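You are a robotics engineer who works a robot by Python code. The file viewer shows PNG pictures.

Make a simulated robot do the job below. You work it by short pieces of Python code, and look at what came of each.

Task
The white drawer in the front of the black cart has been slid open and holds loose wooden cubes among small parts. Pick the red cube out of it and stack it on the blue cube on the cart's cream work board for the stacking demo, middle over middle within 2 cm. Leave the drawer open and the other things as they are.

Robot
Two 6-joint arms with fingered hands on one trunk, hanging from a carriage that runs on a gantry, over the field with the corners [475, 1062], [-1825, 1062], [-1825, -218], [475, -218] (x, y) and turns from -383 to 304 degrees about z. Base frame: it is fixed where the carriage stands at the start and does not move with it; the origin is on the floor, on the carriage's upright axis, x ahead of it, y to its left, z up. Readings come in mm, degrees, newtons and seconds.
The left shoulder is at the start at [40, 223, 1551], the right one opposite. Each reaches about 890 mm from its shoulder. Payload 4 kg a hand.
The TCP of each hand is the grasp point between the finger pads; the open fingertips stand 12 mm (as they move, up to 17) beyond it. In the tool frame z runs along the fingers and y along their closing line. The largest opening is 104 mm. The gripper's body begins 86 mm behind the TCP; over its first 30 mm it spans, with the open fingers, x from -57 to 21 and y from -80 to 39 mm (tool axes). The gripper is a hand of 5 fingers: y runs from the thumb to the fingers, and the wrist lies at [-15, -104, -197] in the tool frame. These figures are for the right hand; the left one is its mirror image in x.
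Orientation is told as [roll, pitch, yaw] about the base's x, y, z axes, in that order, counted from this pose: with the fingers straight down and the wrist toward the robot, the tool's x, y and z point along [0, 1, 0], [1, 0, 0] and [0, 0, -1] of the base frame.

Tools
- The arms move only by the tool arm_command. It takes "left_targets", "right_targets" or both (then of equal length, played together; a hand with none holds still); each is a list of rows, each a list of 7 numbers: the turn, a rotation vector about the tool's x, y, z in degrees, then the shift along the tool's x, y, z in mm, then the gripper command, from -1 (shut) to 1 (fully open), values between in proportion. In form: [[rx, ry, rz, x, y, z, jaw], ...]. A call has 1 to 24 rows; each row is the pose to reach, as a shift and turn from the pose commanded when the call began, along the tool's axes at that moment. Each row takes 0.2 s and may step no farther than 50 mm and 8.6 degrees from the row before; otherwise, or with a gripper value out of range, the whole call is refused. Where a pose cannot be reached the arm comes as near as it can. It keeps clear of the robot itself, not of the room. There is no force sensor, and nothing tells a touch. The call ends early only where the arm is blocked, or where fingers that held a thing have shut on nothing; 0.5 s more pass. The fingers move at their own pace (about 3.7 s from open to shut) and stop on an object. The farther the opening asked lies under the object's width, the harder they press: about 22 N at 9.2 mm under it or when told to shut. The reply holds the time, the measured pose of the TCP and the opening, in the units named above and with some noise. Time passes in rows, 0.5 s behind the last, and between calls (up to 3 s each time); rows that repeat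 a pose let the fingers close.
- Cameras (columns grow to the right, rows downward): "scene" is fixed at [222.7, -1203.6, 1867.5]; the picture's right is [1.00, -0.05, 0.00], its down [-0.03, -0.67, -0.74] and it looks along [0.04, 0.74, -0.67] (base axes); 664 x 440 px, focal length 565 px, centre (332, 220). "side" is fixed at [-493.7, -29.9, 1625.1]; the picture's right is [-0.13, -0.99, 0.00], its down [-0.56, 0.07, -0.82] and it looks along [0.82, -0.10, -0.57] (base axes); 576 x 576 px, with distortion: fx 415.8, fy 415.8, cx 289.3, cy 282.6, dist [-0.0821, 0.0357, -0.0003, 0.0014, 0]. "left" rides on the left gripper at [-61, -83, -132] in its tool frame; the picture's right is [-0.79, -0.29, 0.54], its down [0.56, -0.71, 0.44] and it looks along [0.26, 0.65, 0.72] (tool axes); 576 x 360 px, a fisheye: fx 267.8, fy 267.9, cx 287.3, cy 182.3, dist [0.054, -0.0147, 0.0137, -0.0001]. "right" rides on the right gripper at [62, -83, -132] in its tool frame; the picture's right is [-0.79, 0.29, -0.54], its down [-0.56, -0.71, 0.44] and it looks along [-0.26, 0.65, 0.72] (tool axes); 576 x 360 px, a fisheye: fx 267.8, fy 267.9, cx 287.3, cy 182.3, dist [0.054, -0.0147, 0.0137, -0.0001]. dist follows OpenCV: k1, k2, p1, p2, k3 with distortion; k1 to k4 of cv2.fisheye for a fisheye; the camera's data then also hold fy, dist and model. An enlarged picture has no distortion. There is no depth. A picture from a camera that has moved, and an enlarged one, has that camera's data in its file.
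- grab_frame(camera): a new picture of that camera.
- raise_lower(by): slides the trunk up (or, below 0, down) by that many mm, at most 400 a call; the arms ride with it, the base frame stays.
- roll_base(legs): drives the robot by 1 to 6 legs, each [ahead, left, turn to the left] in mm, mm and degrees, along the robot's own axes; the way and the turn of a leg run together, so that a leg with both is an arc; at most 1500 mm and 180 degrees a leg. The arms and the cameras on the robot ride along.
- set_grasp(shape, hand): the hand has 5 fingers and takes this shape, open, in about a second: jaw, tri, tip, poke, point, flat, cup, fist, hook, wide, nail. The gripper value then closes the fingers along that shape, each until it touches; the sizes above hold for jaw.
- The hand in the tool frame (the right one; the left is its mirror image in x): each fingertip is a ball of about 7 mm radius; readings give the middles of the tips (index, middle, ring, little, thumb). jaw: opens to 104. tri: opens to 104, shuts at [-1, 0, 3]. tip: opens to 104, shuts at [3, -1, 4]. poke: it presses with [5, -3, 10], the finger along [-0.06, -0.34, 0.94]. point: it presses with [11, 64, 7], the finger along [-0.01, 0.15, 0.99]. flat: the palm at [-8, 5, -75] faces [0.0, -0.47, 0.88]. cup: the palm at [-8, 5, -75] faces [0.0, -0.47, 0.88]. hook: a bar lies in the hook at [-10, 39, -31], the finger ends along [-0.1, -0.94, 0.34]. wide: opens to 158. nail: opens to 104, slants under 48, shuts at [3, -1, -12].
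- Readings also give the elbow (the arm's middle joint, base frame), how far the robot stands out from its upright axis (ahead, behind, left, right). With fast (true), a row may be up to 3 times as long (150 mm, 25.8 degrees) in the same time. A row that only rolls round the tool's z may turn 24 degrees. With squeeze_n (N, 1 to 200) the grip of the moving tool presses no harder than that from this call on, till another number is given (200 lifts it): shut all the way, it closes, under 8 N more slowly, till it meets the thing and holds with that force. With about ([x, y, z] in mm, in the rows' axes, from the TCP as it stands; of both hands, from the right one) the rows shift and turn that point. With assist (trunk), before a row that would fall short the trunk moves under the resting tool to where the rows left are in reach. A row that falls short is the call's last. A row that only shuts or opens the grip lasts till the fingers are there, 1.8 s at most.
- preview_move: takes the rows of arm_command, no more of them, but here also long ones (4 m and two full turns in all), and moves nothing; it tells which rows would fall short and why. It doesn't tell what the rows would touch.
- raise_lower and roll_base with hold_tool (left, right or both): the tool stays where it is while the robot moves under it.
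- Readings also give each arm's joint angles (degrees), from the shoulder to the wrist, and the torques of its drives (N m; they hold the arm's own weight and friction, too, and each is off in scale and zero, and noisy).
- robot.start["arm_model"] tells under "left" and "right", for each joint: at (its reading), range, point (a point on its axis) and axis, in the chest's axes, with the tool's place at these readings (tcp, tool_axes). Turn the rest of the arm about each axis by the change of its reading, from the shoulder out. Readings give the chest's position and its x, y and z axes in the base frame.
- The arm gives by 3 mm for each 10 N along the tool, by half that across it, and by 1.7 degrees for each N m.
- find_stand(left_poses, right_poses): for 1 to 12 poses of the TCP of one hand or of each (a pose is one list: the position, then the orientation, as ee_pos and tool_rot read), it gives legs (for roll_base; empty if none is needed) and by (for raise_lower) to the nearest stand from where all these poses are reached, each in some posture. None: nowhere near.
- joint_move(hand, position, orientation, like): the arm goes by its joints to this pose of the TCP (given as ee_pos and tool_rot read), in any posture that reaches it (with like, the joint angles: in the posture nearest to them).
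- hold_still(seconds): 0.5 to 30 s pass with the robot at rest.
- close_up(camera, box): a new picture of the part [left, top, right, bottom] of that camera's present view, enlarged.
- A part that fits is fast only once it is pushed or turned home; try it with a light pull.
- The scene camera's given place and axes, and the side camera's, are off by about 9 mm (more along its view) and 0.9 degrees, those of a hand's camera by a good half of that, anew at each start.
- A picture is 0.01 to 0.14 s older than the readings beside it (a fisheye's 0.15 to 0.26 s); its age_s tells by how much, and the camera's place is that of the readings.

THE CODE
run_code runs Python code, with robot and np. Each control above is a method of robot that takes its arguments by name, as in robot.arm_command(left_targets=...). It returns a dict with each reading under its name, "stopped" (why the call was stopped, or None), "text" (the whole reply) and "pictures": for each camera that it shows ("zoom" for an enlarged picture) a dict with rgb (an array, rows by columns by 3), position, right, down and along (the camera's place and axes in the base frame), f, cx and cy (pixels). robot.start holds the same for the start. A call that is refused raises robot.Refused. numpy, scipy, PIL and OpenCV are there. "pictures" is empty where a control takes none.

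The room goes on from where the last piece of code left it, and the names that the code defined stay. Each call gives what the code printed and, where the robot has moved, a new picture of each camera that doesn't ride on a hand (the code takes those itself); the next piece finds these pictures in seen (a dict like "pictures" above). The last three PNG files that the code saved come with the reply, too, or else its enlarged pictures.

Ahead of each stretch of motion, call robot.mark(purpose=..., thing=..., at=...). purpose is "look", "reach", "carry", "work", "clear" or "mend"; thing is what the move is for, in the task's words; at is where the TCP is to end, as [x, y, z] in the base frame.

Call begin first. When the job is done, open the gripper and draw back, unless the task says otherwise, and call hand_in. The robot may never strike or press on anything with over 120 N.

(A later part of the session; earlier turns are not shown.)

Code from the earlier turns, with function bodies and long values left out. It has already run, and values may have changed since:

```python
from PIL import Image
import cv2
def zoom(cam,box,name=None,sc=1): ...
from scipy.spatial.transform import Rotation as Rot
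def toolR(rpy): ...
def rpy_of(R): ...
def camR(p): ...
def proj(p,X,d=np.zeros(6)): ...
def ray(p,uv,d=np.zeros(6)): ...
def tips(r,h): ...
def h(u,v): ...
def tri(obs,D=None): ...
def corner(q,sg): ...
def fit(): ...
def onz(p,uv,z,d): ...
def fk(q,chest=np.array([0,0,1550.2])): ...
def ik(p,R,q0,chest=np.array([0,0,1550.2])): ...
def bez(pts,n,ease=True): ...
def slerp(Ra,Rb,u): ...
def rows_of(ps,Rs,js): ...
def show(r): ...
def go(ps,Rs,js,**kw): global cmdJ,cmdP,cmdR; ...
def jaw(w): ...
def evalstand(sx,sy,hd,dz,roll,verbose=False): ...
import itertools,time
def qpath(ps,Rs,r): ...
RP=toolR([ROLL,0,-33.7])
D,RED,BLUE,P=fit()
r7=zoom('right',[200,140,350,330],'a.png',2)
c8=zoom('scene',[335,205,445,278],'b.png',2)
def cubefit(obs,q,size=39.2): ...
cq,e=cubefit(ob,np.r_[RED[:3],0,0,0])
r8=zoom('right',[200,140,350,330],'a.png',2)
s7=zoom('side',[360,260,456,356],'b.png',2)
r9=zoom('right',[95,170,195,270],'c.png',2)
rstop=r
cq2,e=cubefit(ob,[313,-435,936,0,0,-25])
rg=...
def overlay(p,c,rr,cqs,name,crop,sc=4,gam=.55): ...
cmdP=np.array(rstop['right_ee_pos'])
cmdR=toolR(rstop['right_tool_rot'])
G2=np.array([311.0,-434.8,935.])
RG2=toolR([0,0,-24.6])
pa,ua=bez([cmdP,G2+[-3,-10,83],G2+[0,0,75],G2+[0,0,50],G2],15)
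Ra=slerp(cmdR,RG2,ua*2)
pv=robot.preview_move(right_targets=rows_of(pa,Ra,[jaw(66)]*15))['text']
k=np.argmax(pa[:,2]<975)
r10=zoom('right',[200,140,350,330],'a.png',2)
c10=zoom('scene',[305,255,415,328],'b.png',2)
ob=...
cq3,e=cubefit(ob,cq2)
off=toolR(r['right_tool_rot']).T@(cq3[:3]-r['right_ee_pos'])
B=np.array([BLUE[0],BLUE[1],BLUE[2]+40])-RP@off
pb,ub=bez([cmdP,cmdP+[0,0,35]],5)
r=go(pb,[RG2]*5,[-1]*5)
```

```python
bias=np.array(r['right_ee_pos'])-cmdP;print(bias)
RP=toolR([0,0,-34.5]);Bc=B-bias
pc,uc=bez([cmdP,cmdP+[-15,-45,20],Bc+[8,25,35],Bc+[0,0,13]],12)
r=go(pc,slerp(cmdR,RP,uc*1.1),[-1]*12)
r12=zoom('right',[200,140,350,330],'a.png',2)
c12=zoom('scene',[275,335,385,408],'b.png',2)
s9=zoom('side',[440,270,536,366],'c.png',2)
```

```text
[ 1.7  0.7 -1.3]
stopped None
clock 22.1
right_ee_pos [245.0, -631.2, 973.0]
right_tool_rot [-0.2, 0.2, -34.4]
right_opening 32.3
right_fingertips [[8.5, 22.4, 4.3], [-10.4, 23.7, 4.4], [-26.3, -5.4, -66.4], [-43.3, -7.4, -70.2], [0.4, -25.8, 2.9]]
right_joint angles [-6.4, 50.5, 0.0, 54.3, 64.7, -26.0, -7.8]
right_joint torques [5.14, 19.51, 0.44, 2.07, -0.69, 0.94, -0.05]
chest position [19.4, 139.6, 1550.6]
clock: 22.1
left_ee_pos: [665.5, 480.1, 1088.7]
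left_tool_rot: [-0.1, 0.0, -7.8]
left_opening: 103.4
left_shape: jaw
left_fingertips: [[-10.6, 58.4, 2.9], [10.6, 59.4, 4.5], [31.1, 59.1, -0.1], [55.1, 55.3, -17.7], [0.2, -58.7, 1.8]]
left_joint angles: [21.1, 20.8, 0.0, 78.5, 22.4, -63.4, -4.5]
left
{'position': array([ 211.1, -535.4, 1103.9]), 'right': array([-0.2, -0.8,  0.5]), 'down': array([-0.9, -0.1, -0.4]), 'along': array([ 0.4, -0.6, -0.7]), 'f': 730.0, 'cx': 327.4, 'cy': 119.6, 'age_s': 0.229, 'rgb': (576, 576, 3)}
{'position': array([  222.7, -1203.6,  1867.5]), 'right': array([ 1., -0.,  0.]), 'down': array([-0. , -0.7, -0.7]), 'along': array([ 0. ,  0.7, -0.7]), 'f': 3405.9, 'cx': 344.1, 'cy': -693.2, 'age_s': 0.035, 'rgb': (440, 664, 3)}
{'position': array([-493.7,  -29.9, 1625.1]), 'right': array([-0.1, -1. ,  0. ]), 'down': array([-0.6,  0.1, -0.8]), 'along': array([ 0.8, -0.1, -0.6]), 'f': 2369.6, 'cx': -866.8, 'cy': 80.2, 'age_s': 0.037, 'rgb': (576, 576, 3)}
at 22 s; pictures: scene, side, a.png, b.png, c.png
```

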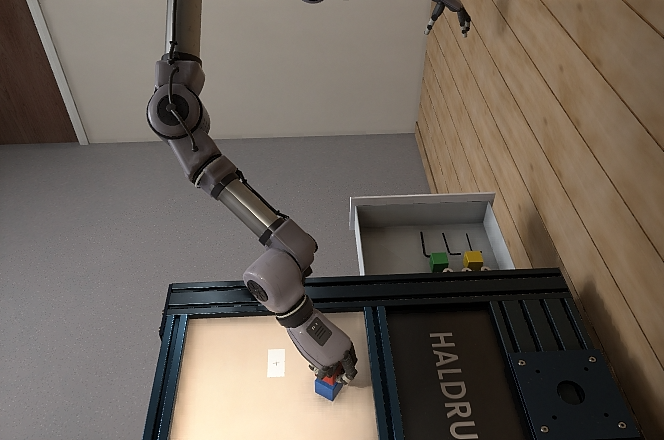

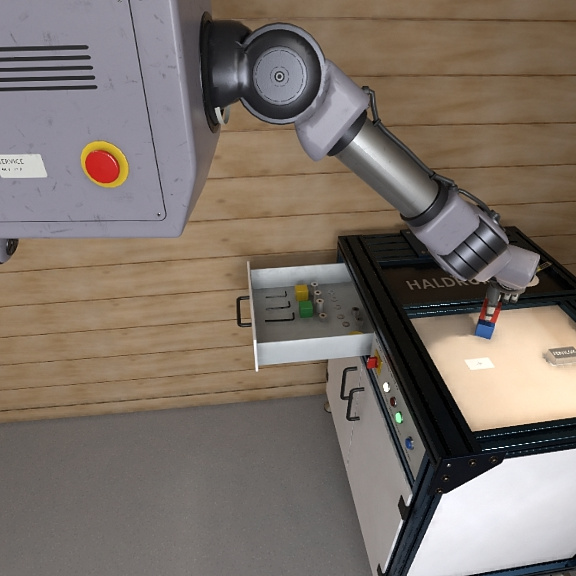

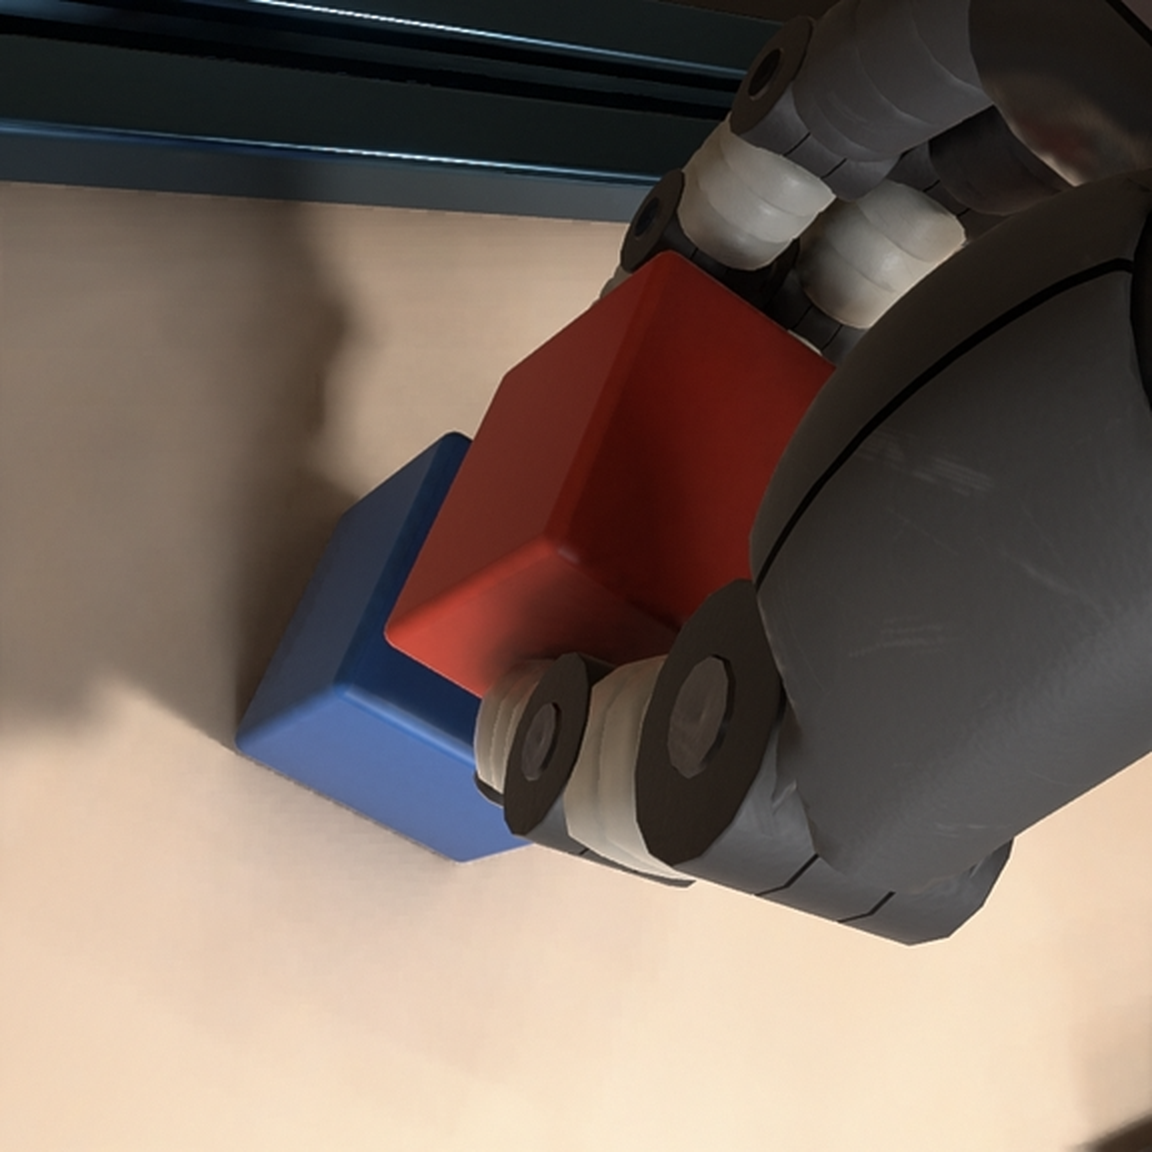

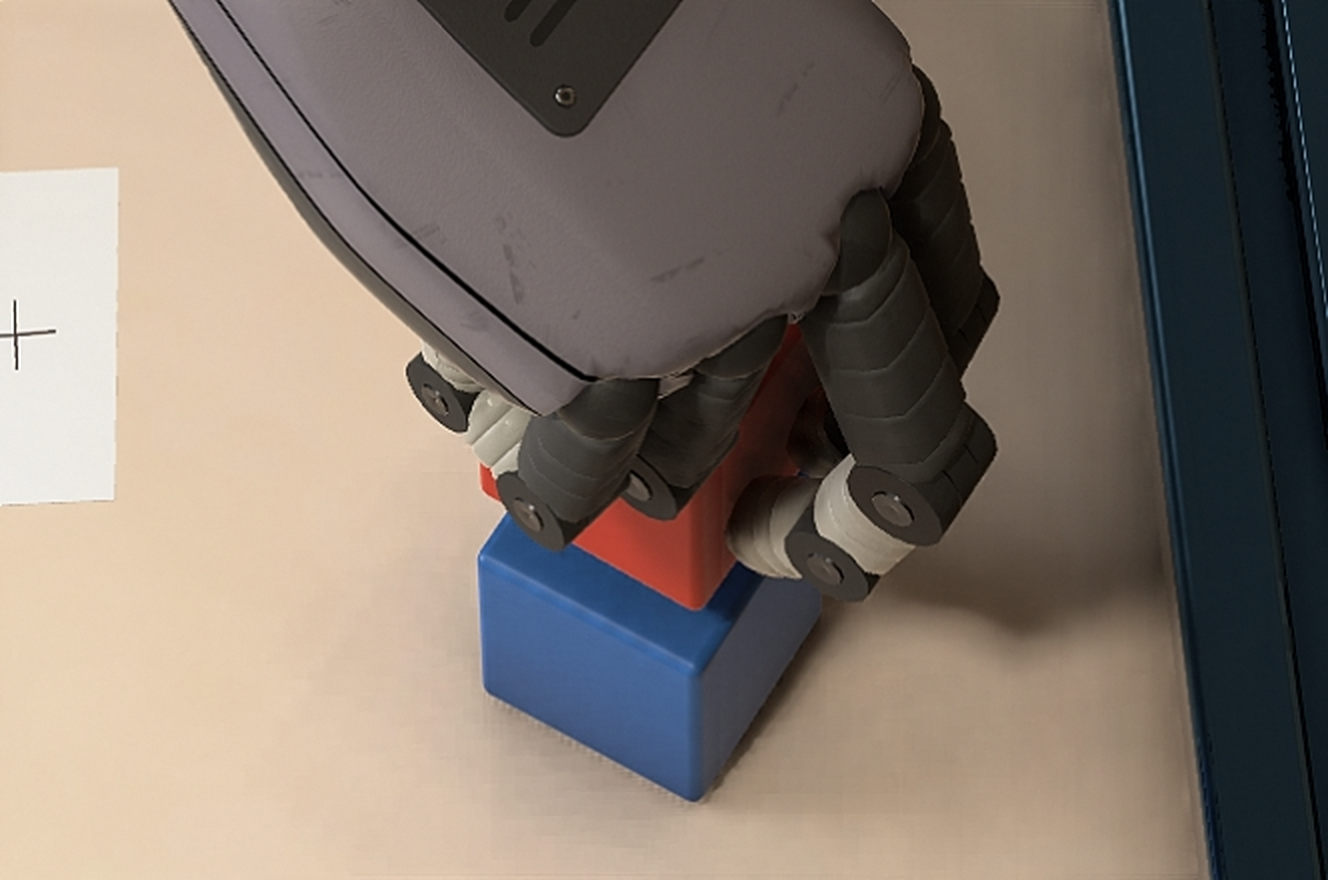

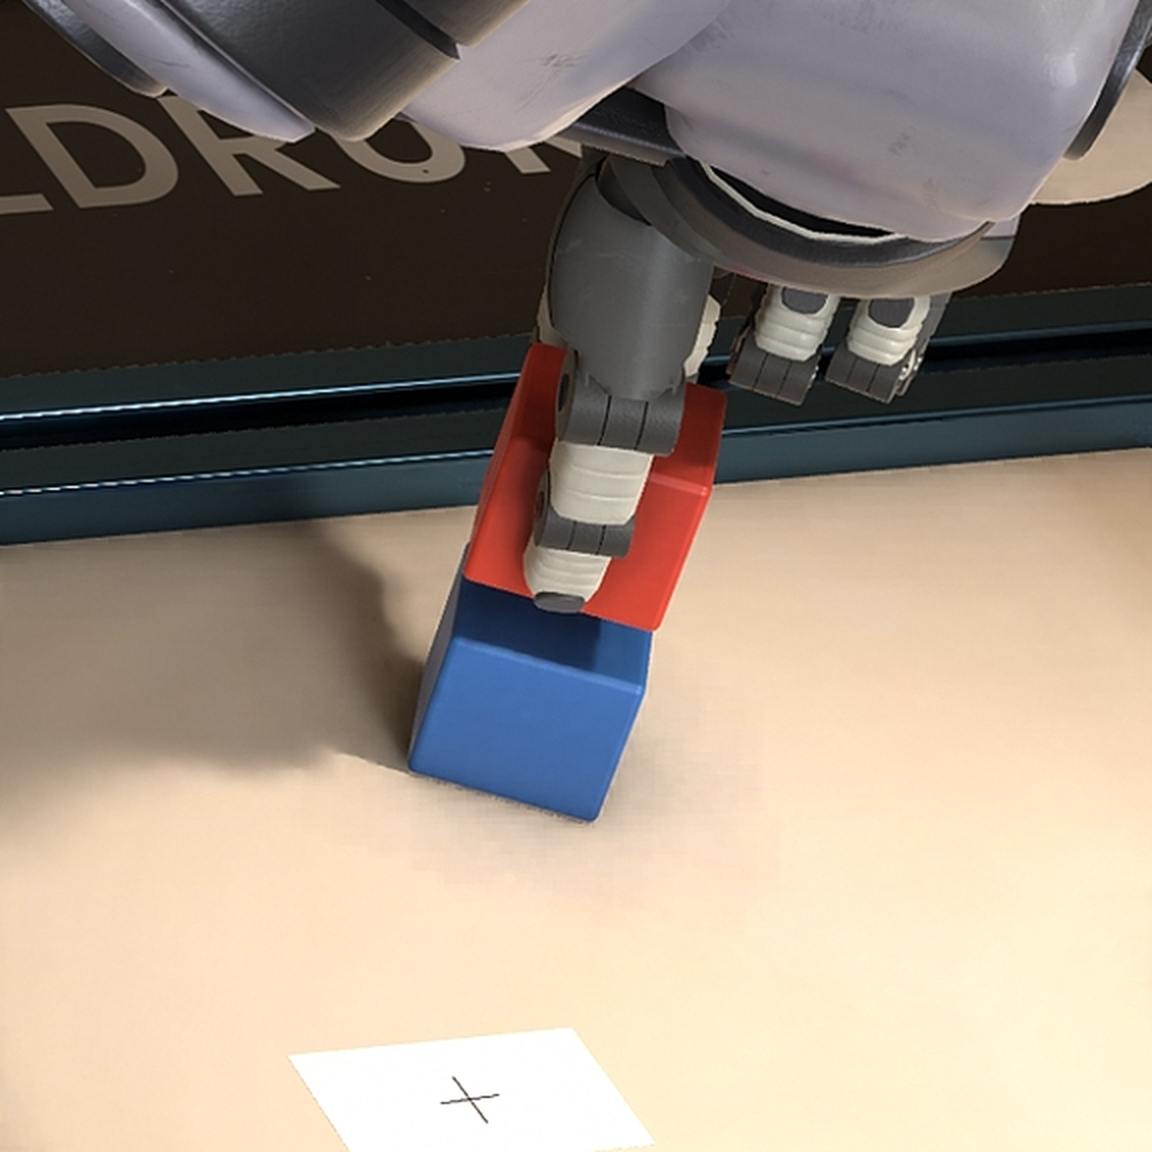

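```python
obr=[(2,r12,h(667,244),(1,1,1)),(2,r12,h(555,544),(-1,1,1)),(2,r12,h(381,638),(-1,1,-1)),(2,r12,h(504,374),(1,1,-1)),(0,c12,h(481,491),(-1,-1,-1)),(0,c12,h(698,613),(1,-1,-1)),
(1,s9,h(531,342),(1,1,1)),(1,s9,h(727,391),(1,-1,1)),(1,s9,h(708,491),(-1,-1,1)),(1,s9,h(657,633),(-1,-1,-1)),(1,s9,h(462,579),(-1,1,-1))]
obb=[(2,r12,h(452,428),(1,1,1)),(2,r12,h(338,689),(-1,1,1)),(2,r12,h(232,749),(-1,1,-1)),(2,r12,h(459,864),(-1,-1,-1)),(0,c12,h(478,555),(-1,-1,1)),(0,c12,h(696,672),(1,-1,1)),(0,c12,h(696,804),(1,-1,-1)),(0,c12,h(483,691),(-1,-1,-1)),
(1,s9,h(453,640),(-1,1,1)),(1,s9,h(644,690),(-1,-1,1)),(1,s9,h(597,825),(-1,-1,-1)),(1,s9,h(408,770),(-1,1,-1))]
a,e1=cubefit(obr,[243,-633,975,0,0,-33]);b,e2=cubefit(obb,[243,-633,920,0,0,-33]);print(a,e1,b,e2)
d=b[:3]+[0,0,40]-a[:3];print(d)
assert np.abs(d[:2]).max()<4 and -19<d[2]<-11
pd,ud=bez([cmdP,cmdP+d+[0,0,-0.7]],5)
r=go(pd,[RP]*5,[-1]*5)
r13=zoom('right',[200,140,350,330],'a.png',2)
c13=zoom('scene',[275,335,385,408],'b.png',2)
s10=zoom('side',[440,270,536,366],'c.png',2)
```

```text
[ 243.6 -632.5  974.1    0.4   -0.1  -34.4] 1.0496371239545486 [ 242.5 -633.3  919.5    0.2   -0.   -32.8] 1.179407640646654
[ -1.1  -0.8 -14.6]
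stopped None
clock 23.6
right_ee_pos [244.7, -633.1, 957.3]
right_tool_rot [-0.2, 0.1, -34.4]
right_opening 32.3
right_fingertips [[8.5, 22.4, 4.3], [-10.4, 23.7, 4.4], [-26.3, -5.4, -66.4], [-43.3, -7.4, -70.2], [0.4, -25.8, 2.9]]
right_joint angles [-1.7, 48.6, 0.0, 47.9, 68.5, -26.1, -16.1]
right_joint torques [3.96, 19.26, 0.36, 2.12, -0.61, 0.72, -0.04]
chest position [19.5, 139.5, 1550.7]
clock: 23.6
left_ee_pos: [665.7, 480.0, 1088.8]
left_tool_rot: [-0.1, 0.0, -7.8]
left_opening: 103.4
left_shape: jaw
left_fingertips: [[-10.6, 58.4, 2.9], [10.6, 59.4, 4.5], [31.1, 59.1, -0.1], [55.1, 55.3, -17.7], [0.2, -58.7, 1.8]]
left_joint angles: [21.1, 20.8, 0.0, 78.5, 22.4, -63.4, -4.5]
left
{'position': array([ 210.3, -536.1, 1089.5]), 'right': array([-0.2, -0.8,  0.5]), 'down': array([-0.9, -0.1, -0.4]), 'along': array([ 0.4, -0.6, -0.7]), 'f': 730.0, 'cx': 327.4, 'cy': 119.6, 'age_s': 0.222, 'rgb': (576, 576, 3)}
{'position': array([  222.7, -1203.6,  1867.5]), 'right': array([ 1., -0.,  0.]), 'down': array([-0. , -0.7, -0.7]), 'along': array([ 0. ,  0.7, -0.7]), 'f': 3405.9, 'cx': 344.1, 'cy': -693.2, 'age_s': 0.027, 'rgb': (440, 664, 3)}
{'position': array([-493.7,  -29.9, 1625.1]), 'right': array([-0.1, -1. ,  0. ]), 'down': array([-0.6,  0.1, -0.8]), 'along': array([ 0.8, -0.1, -0.6]), 'f': 2369.6, 'cx': -866.8, 'cy': 80.2, 'age_s': 0.029, 'rgb': (576, 576, 3)}
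at 24 s; pictures: scene, side, a.png, b.png, c.png
```

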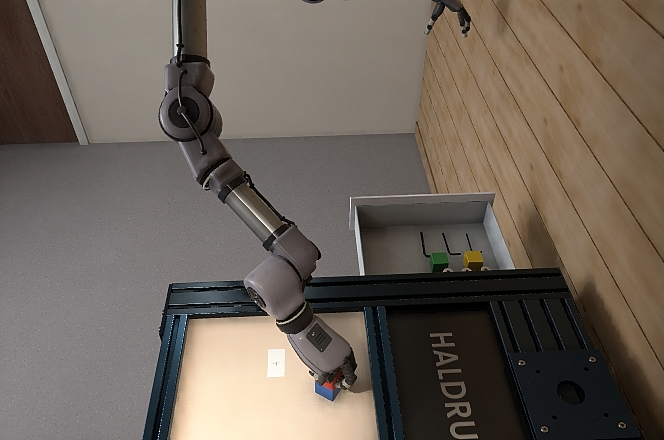

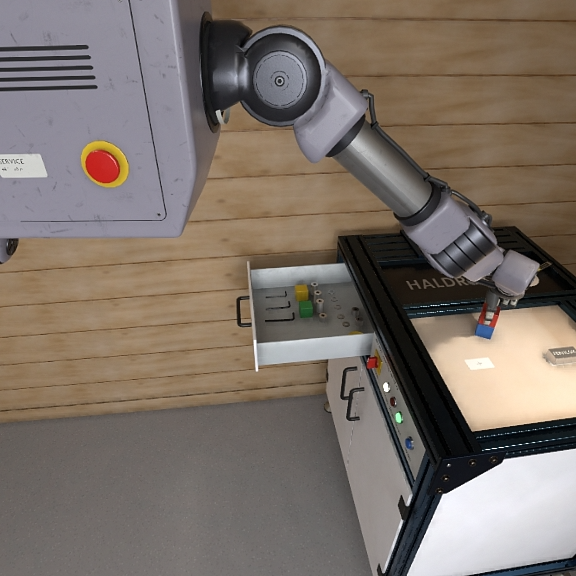

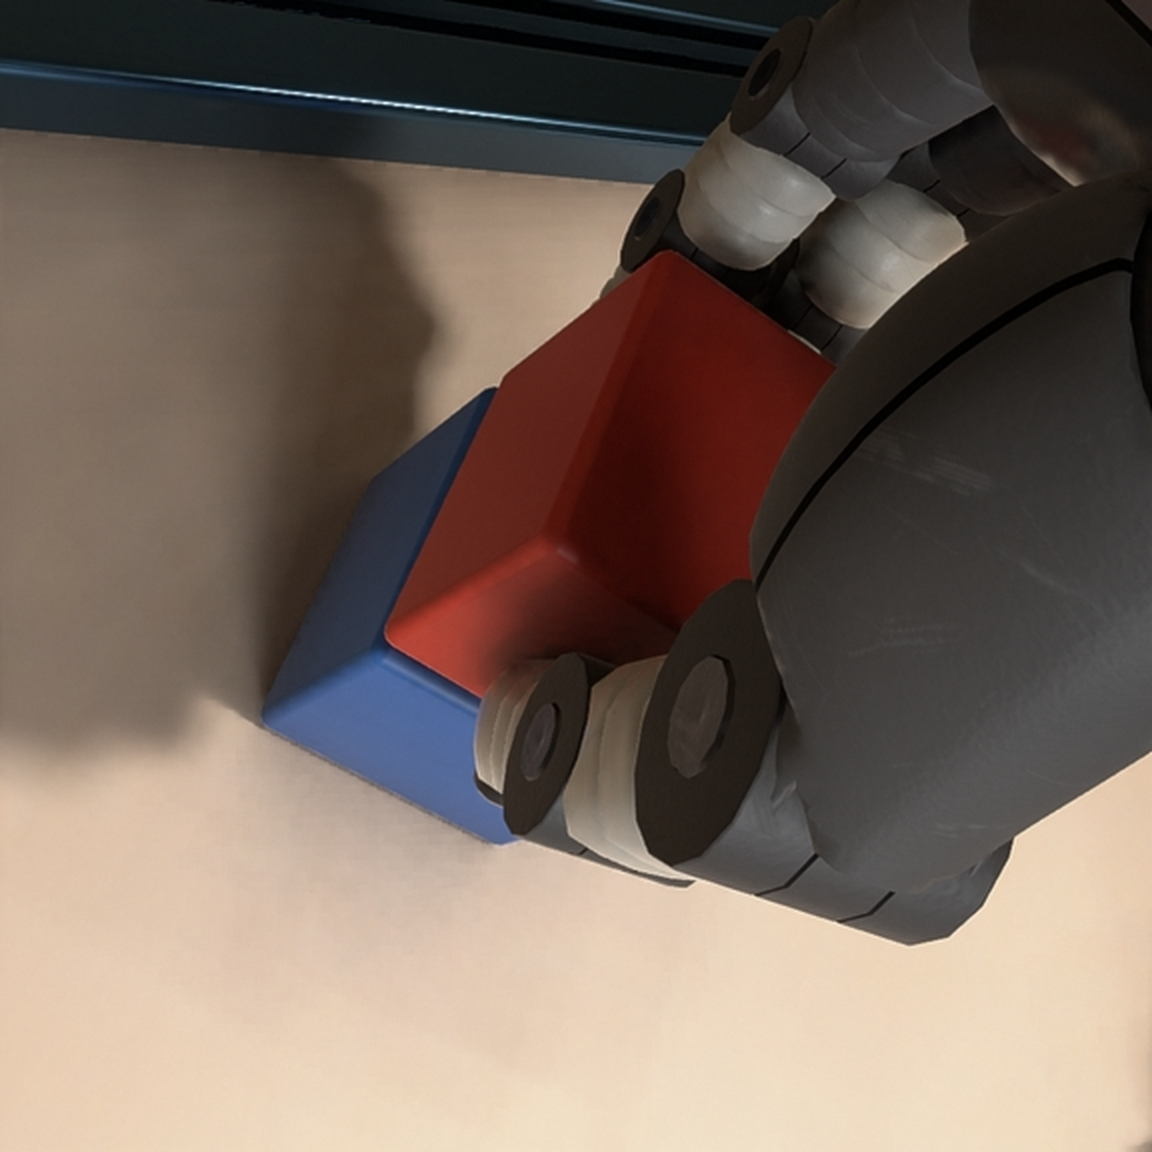

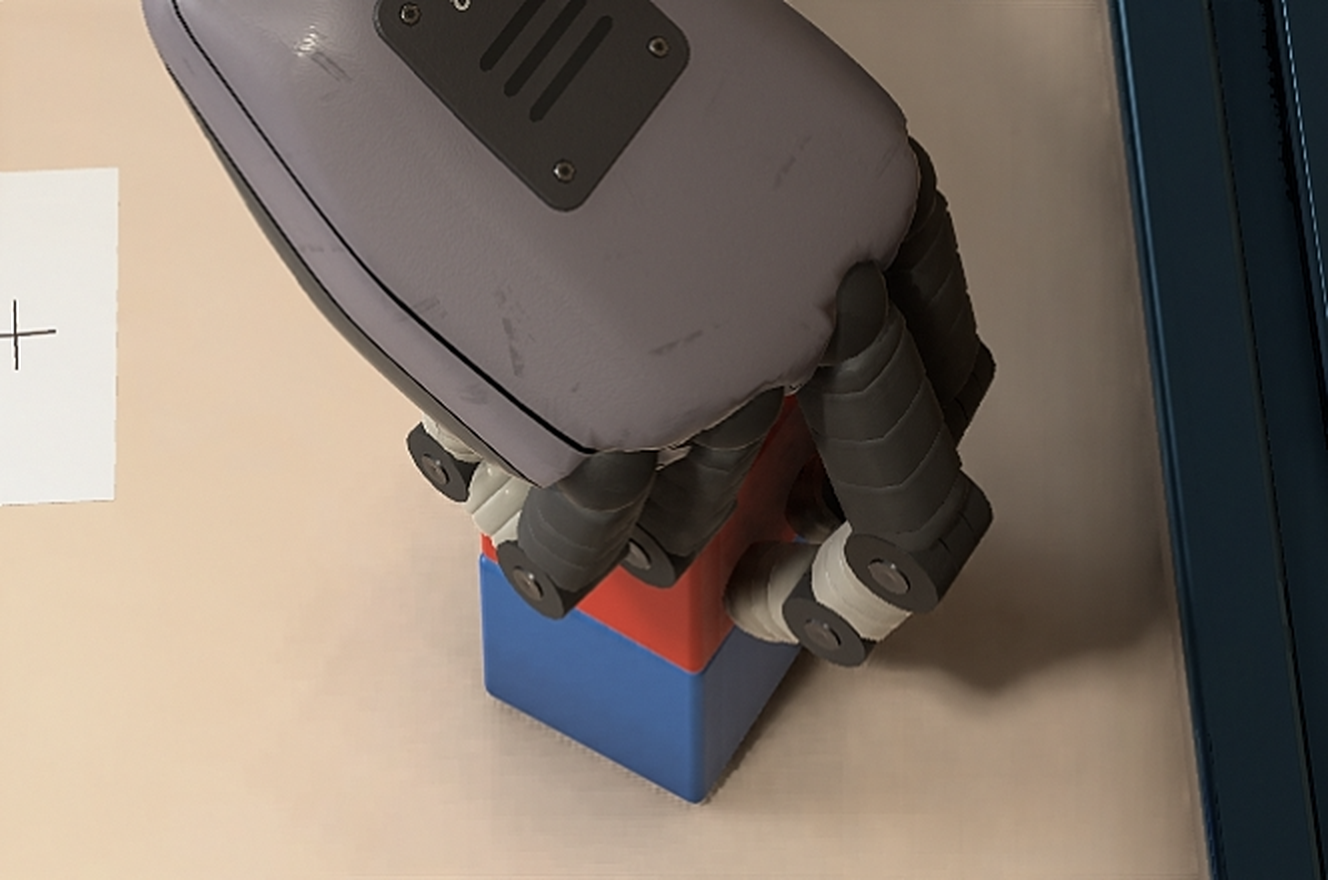

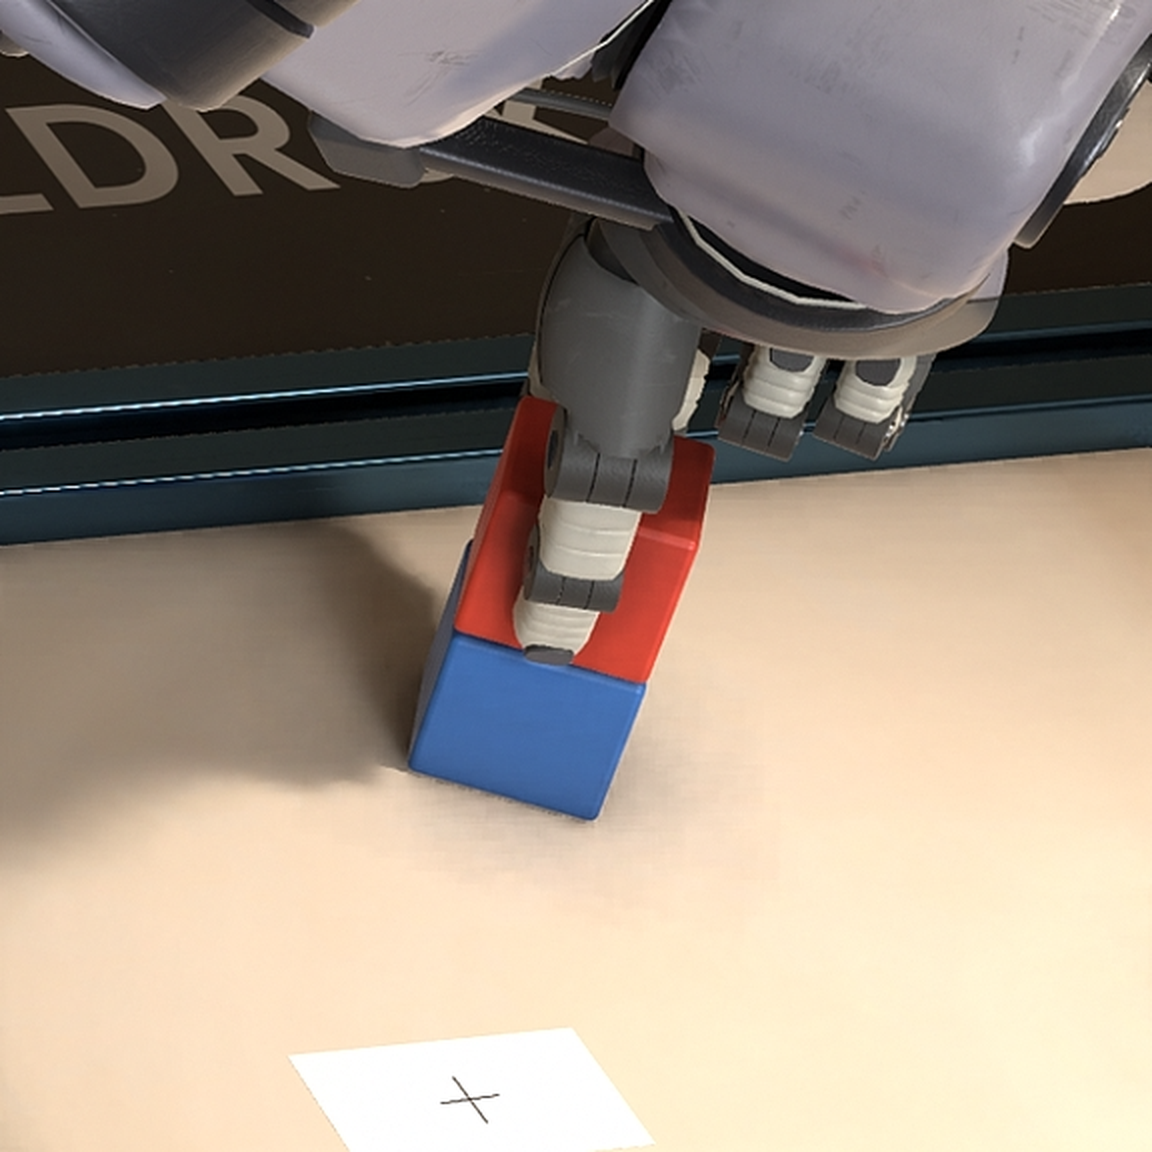

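```python
E=np.array([290.,-510.,1075.])
pe,ue=bez([cmdP,cmdP+[0,0,70],cmdP+[0,0,110],E],10)
pv=robot.preview_move(right_targets=rows_of(pe,[RP]*10,[1]*10))['text'];print(pv);qq=qpath(pe,[RP]*10,r);print(np.c_[pe,qq])
assert 'every row is in reach' in pv and qq[:,5].max()<-10
robot.mark(purpose='clear',thing='red cube stacked on the blue cube',at=E.tolist())
r=go([cmdP.copy(),*pe],[RP]*11,[jaw(66)]*4+[1]*7)
cf=zoom('scene',[275,335,385,408],'a.png',2)
sf=zoom('side',[440,270,536,366],'b.png',2)
df=zoom('side',[235,245,385,395],'c.png',1)
```

```text
every row is in reach
right fingertips at the last pose, as now bent (base frame): [[315.0, -516.0, 1070.0], [305.0, -531.0, 1070.0], [272.0, -529.0, 1140.0], [262.0, -541.0, 1144.0], [271.0, -494.0, 1071.0]]
[[ 241.9 -632.6  962.6   -4.2   49.6    0.    50.7   67.8  -25.7  -13.
     0. ]
 [ 242.  -632.4  978.5   -8.5   51.7    0.    56.3   65.   -25.5   -5.7
     0. ]
 [ 242.6 -630.9 1001.9  -14.5   55.3    0.    63.4   61.6  -25.     4.2
     0. ]
 [ 245.5 -623.4 1029.1  -22.3   60.1    0.    71.5   56.2  -23.4   17.7
     0. ]
 [ 253.1 -604.  1051.5  -30.8   65.     0.    79.5   45.6  -21.2   36.3
     0. ]
 [ 263.5 -577.7 1064.   -36.8   68.1    0.    85.6   33.1  -20.8   53.8
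     0. ]
 [ 273.6 -551.8 1070.2  -39.6   69.4    0.    90.2   24.5  -22.8   64.5
     0. ]
 [ 282.1 -530.2 1073.2  -39.9   69.     0.    94.    20.5  -26.    68.4
     0. ]
 [ 287.9 -515.4 1074.6  -39.1   67.8    0.    96.5   19.1  -28.9   68.8
     0. ]
 [ 290.  -510.  1075.   -38.6   67.2    0.    97.4   18.8  -30.1   68.5
     0. ]]
stopped None
clock 27.4
right_ee_pos [293.1, -509.2, 1074.2]
right_tool_rot [0.0, 0.1, -34.5]
right_opening 95.0
right_fingertips [[11.5, 59.3, 3.5], [-9.5, 59.4, 3.8], [-25.8, -6.6, -56.3], [-41.4, -10.0, -61.7], [-0.4, -59.2, 1.5]]
right_joint angles [-37.2, 66.2, 0.0, 97.3, 19.8, -31.0, 66.3]
right_joint torques [3.48, 14.95, 0.35, 1.68, -0.82, 0.52, -0.03]
chest position [19.4, 139.6, 1550.6]
clock: 27.4
left_ee_pos: [665.5, 480.1, 1088.8]
left_tool_rot: [-0.1, 0.0, -7.8]
left_opening: 103.4
left_shape: jaw
left_fingertips: [[-10.6, 58.4, 2.9], [10.6, 59.4, 4.5], [31.1, 59.1, -0.1], [55.1, 55.3, -17.7], [0.2, -58.7, 1.8]]
left_joint angles: [21.1, 20.8, 0.0, 78.5, 22.4, -63.4, -4.5]
left
{'position': array([  222.7, -1203.6,  1867.5]), 'right': array([ 1., -0.,  0.]), 'down': array([-0. , -0.7, -0.7]), 'along': array([ 0. ,  0.7, -0.7]), 'f': 3405.9, 'cx': 344.1, 'cy': -693.2, 'age_s': 0.046, 'rgb': (440, 664, 3)}
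{'position': array([-493.7,  -29.9, 1625.1]), 'right': array([-0.1, -1. ,  0. ]), 'down': array([-0.6,  0.1, -0.8]), 'along': array([ 0.8, -0.1, -0.6]), 'f': 2369.6, 'cx': -866.8, 'cy': 80.2, 'age_s': 0.038, 'rgb': (576, 576, 3)}
{'position': array([-493.7,  -29.9, 1625.1]), 'right': array([-0.1, -1. ,  0. ]), 'down': array([-0.6,  0.1, -0.8]), 'along': array([ 0.8, -0.1, -0.6]), 'f': 1582.9, 'cx': 208.3, 'cy': 143.7, 'age_s': 0.048, 'rgb': (576, 576, 3)}
at 29 s; pictures: scene, side, a.png, b.png, c.png
```

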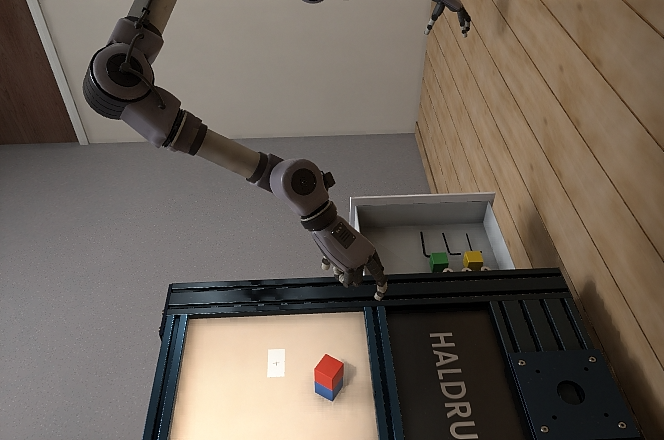

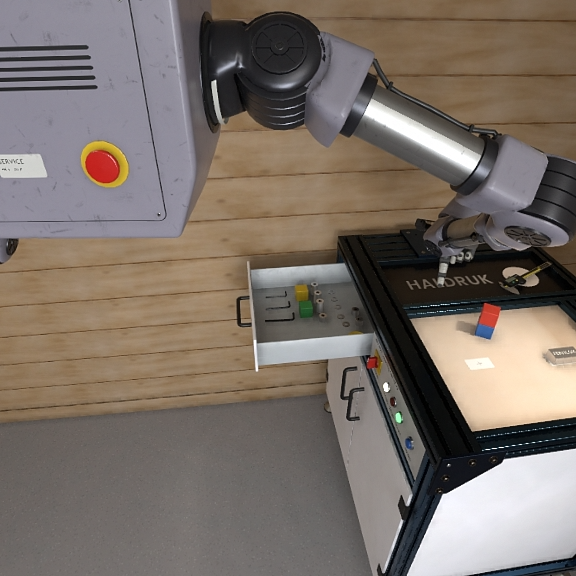

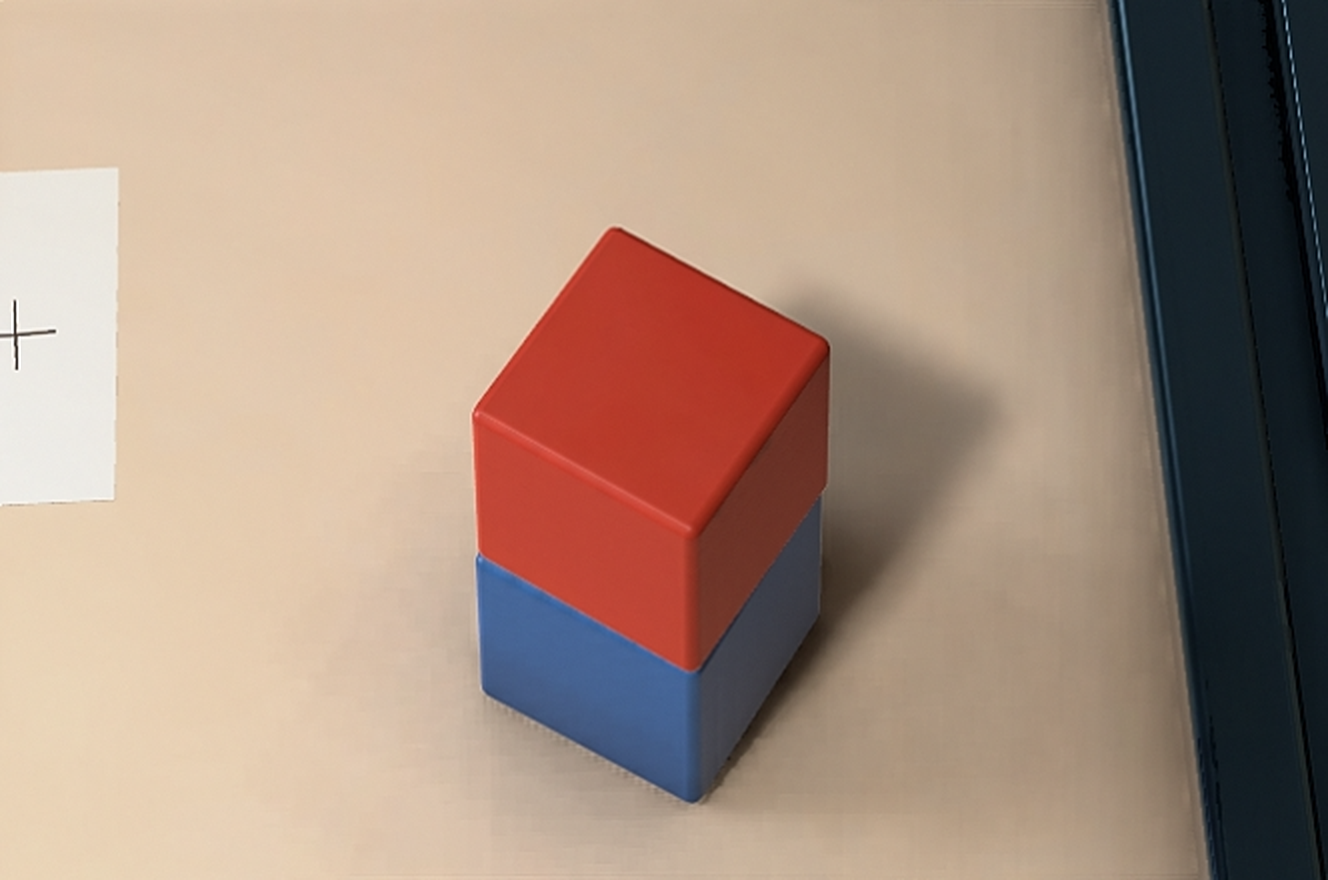

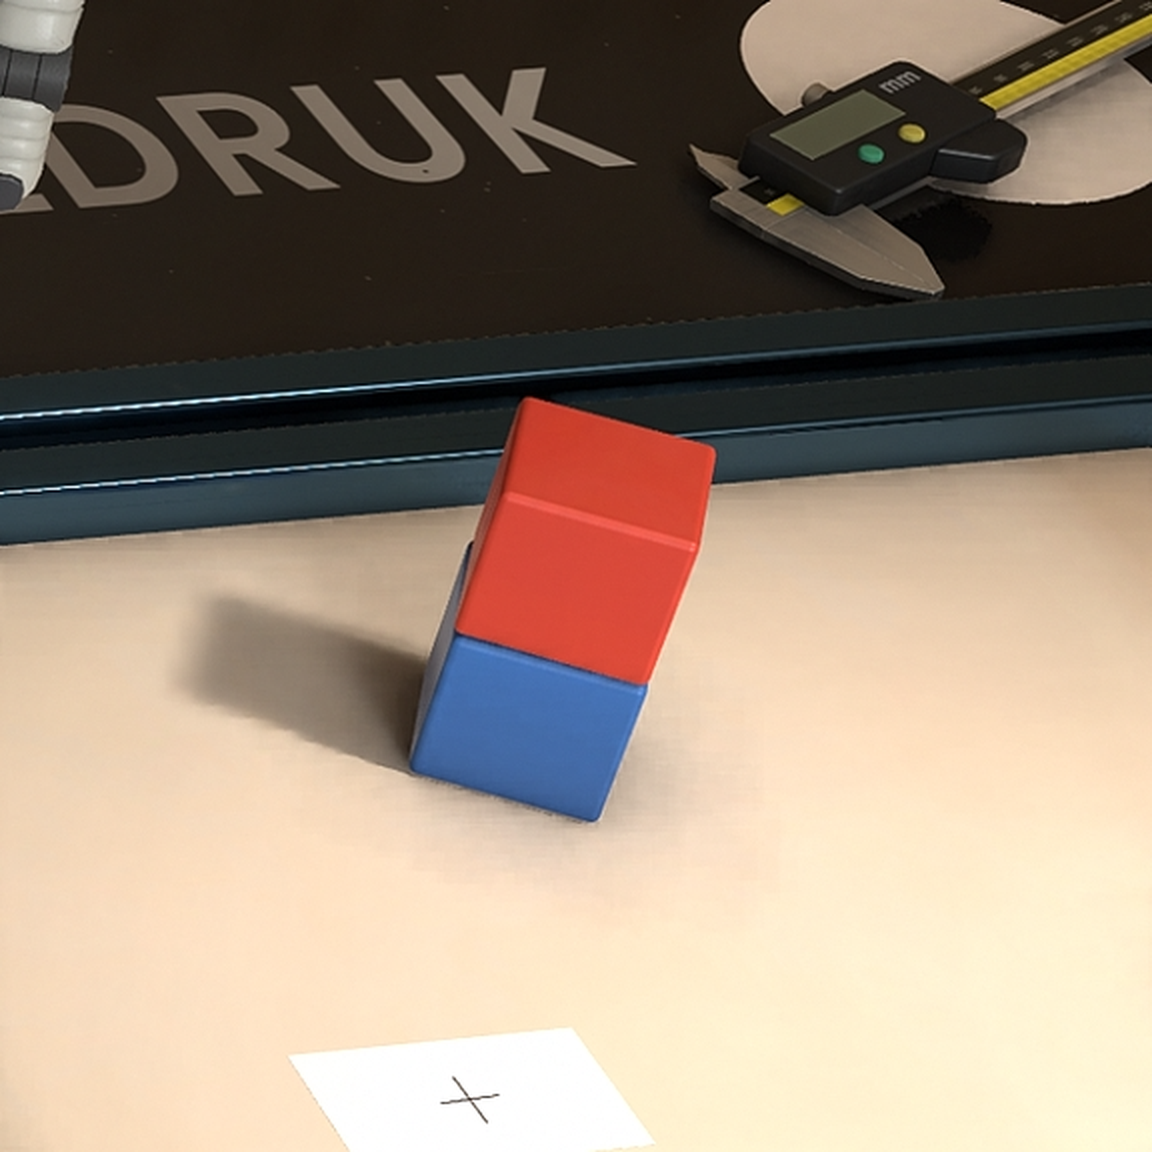

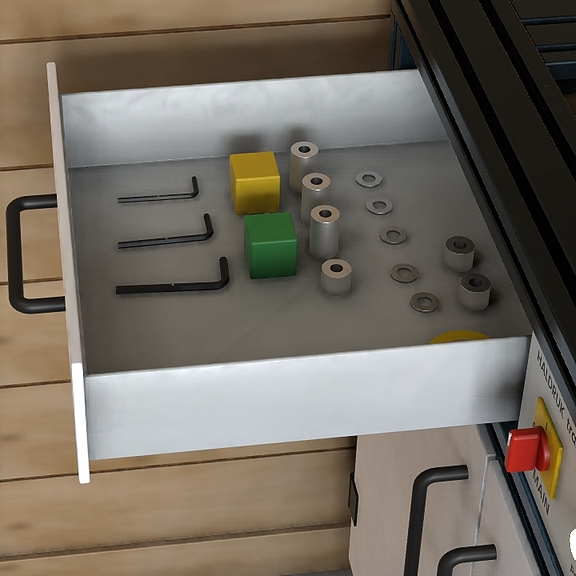

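```python
obr=[(0,cf,h(614,224),(-1,1,1)),(0,cf,h(832,343),(1,1,1)),(0,cf,h(694,535),(1,-1,1)),(0,cf,h(472,411),(-1,-1,1)),(1,sf,h(523,395),(1,1,1)),(1,sf,h(717,446),(1,-1,1)),(1,sf,h(696,547),(-1,-1,1)),(1,sf,h(503,494),(-1,1,1))]
obb=[(0,cf,h(695,806),(1,-1,-1)),(0,cf,h(481,691),(-1,-1,-1)),(0,cf,h(821,612),(1,1,-1)),(1,sf,h(599,826),(-1,-1,-1)),(1,sf,h(410,771),(-1,1,-1))]
a,e1=cubefit(obr,[243,-633,960,0,0,-33]);b,e2=cubefit(obb,[243,-633,920,0,0,-33]);print(a,b,a-b,e1,e2)
```

```text
[ 243.3 -634.4  958.9   -0.5   -0.2  -35.3] [ 242.5 -634.   919.8    0.1   -1.2  -33.8] [ 0.9 -0.5 39.1 -0.6  1.  -1.5] 0.5272190565348791 0.18214745696667492
at 29 s; pictures: none, as the robot has not moved
```

Request:
hand_in()

```text
Handed in.
```

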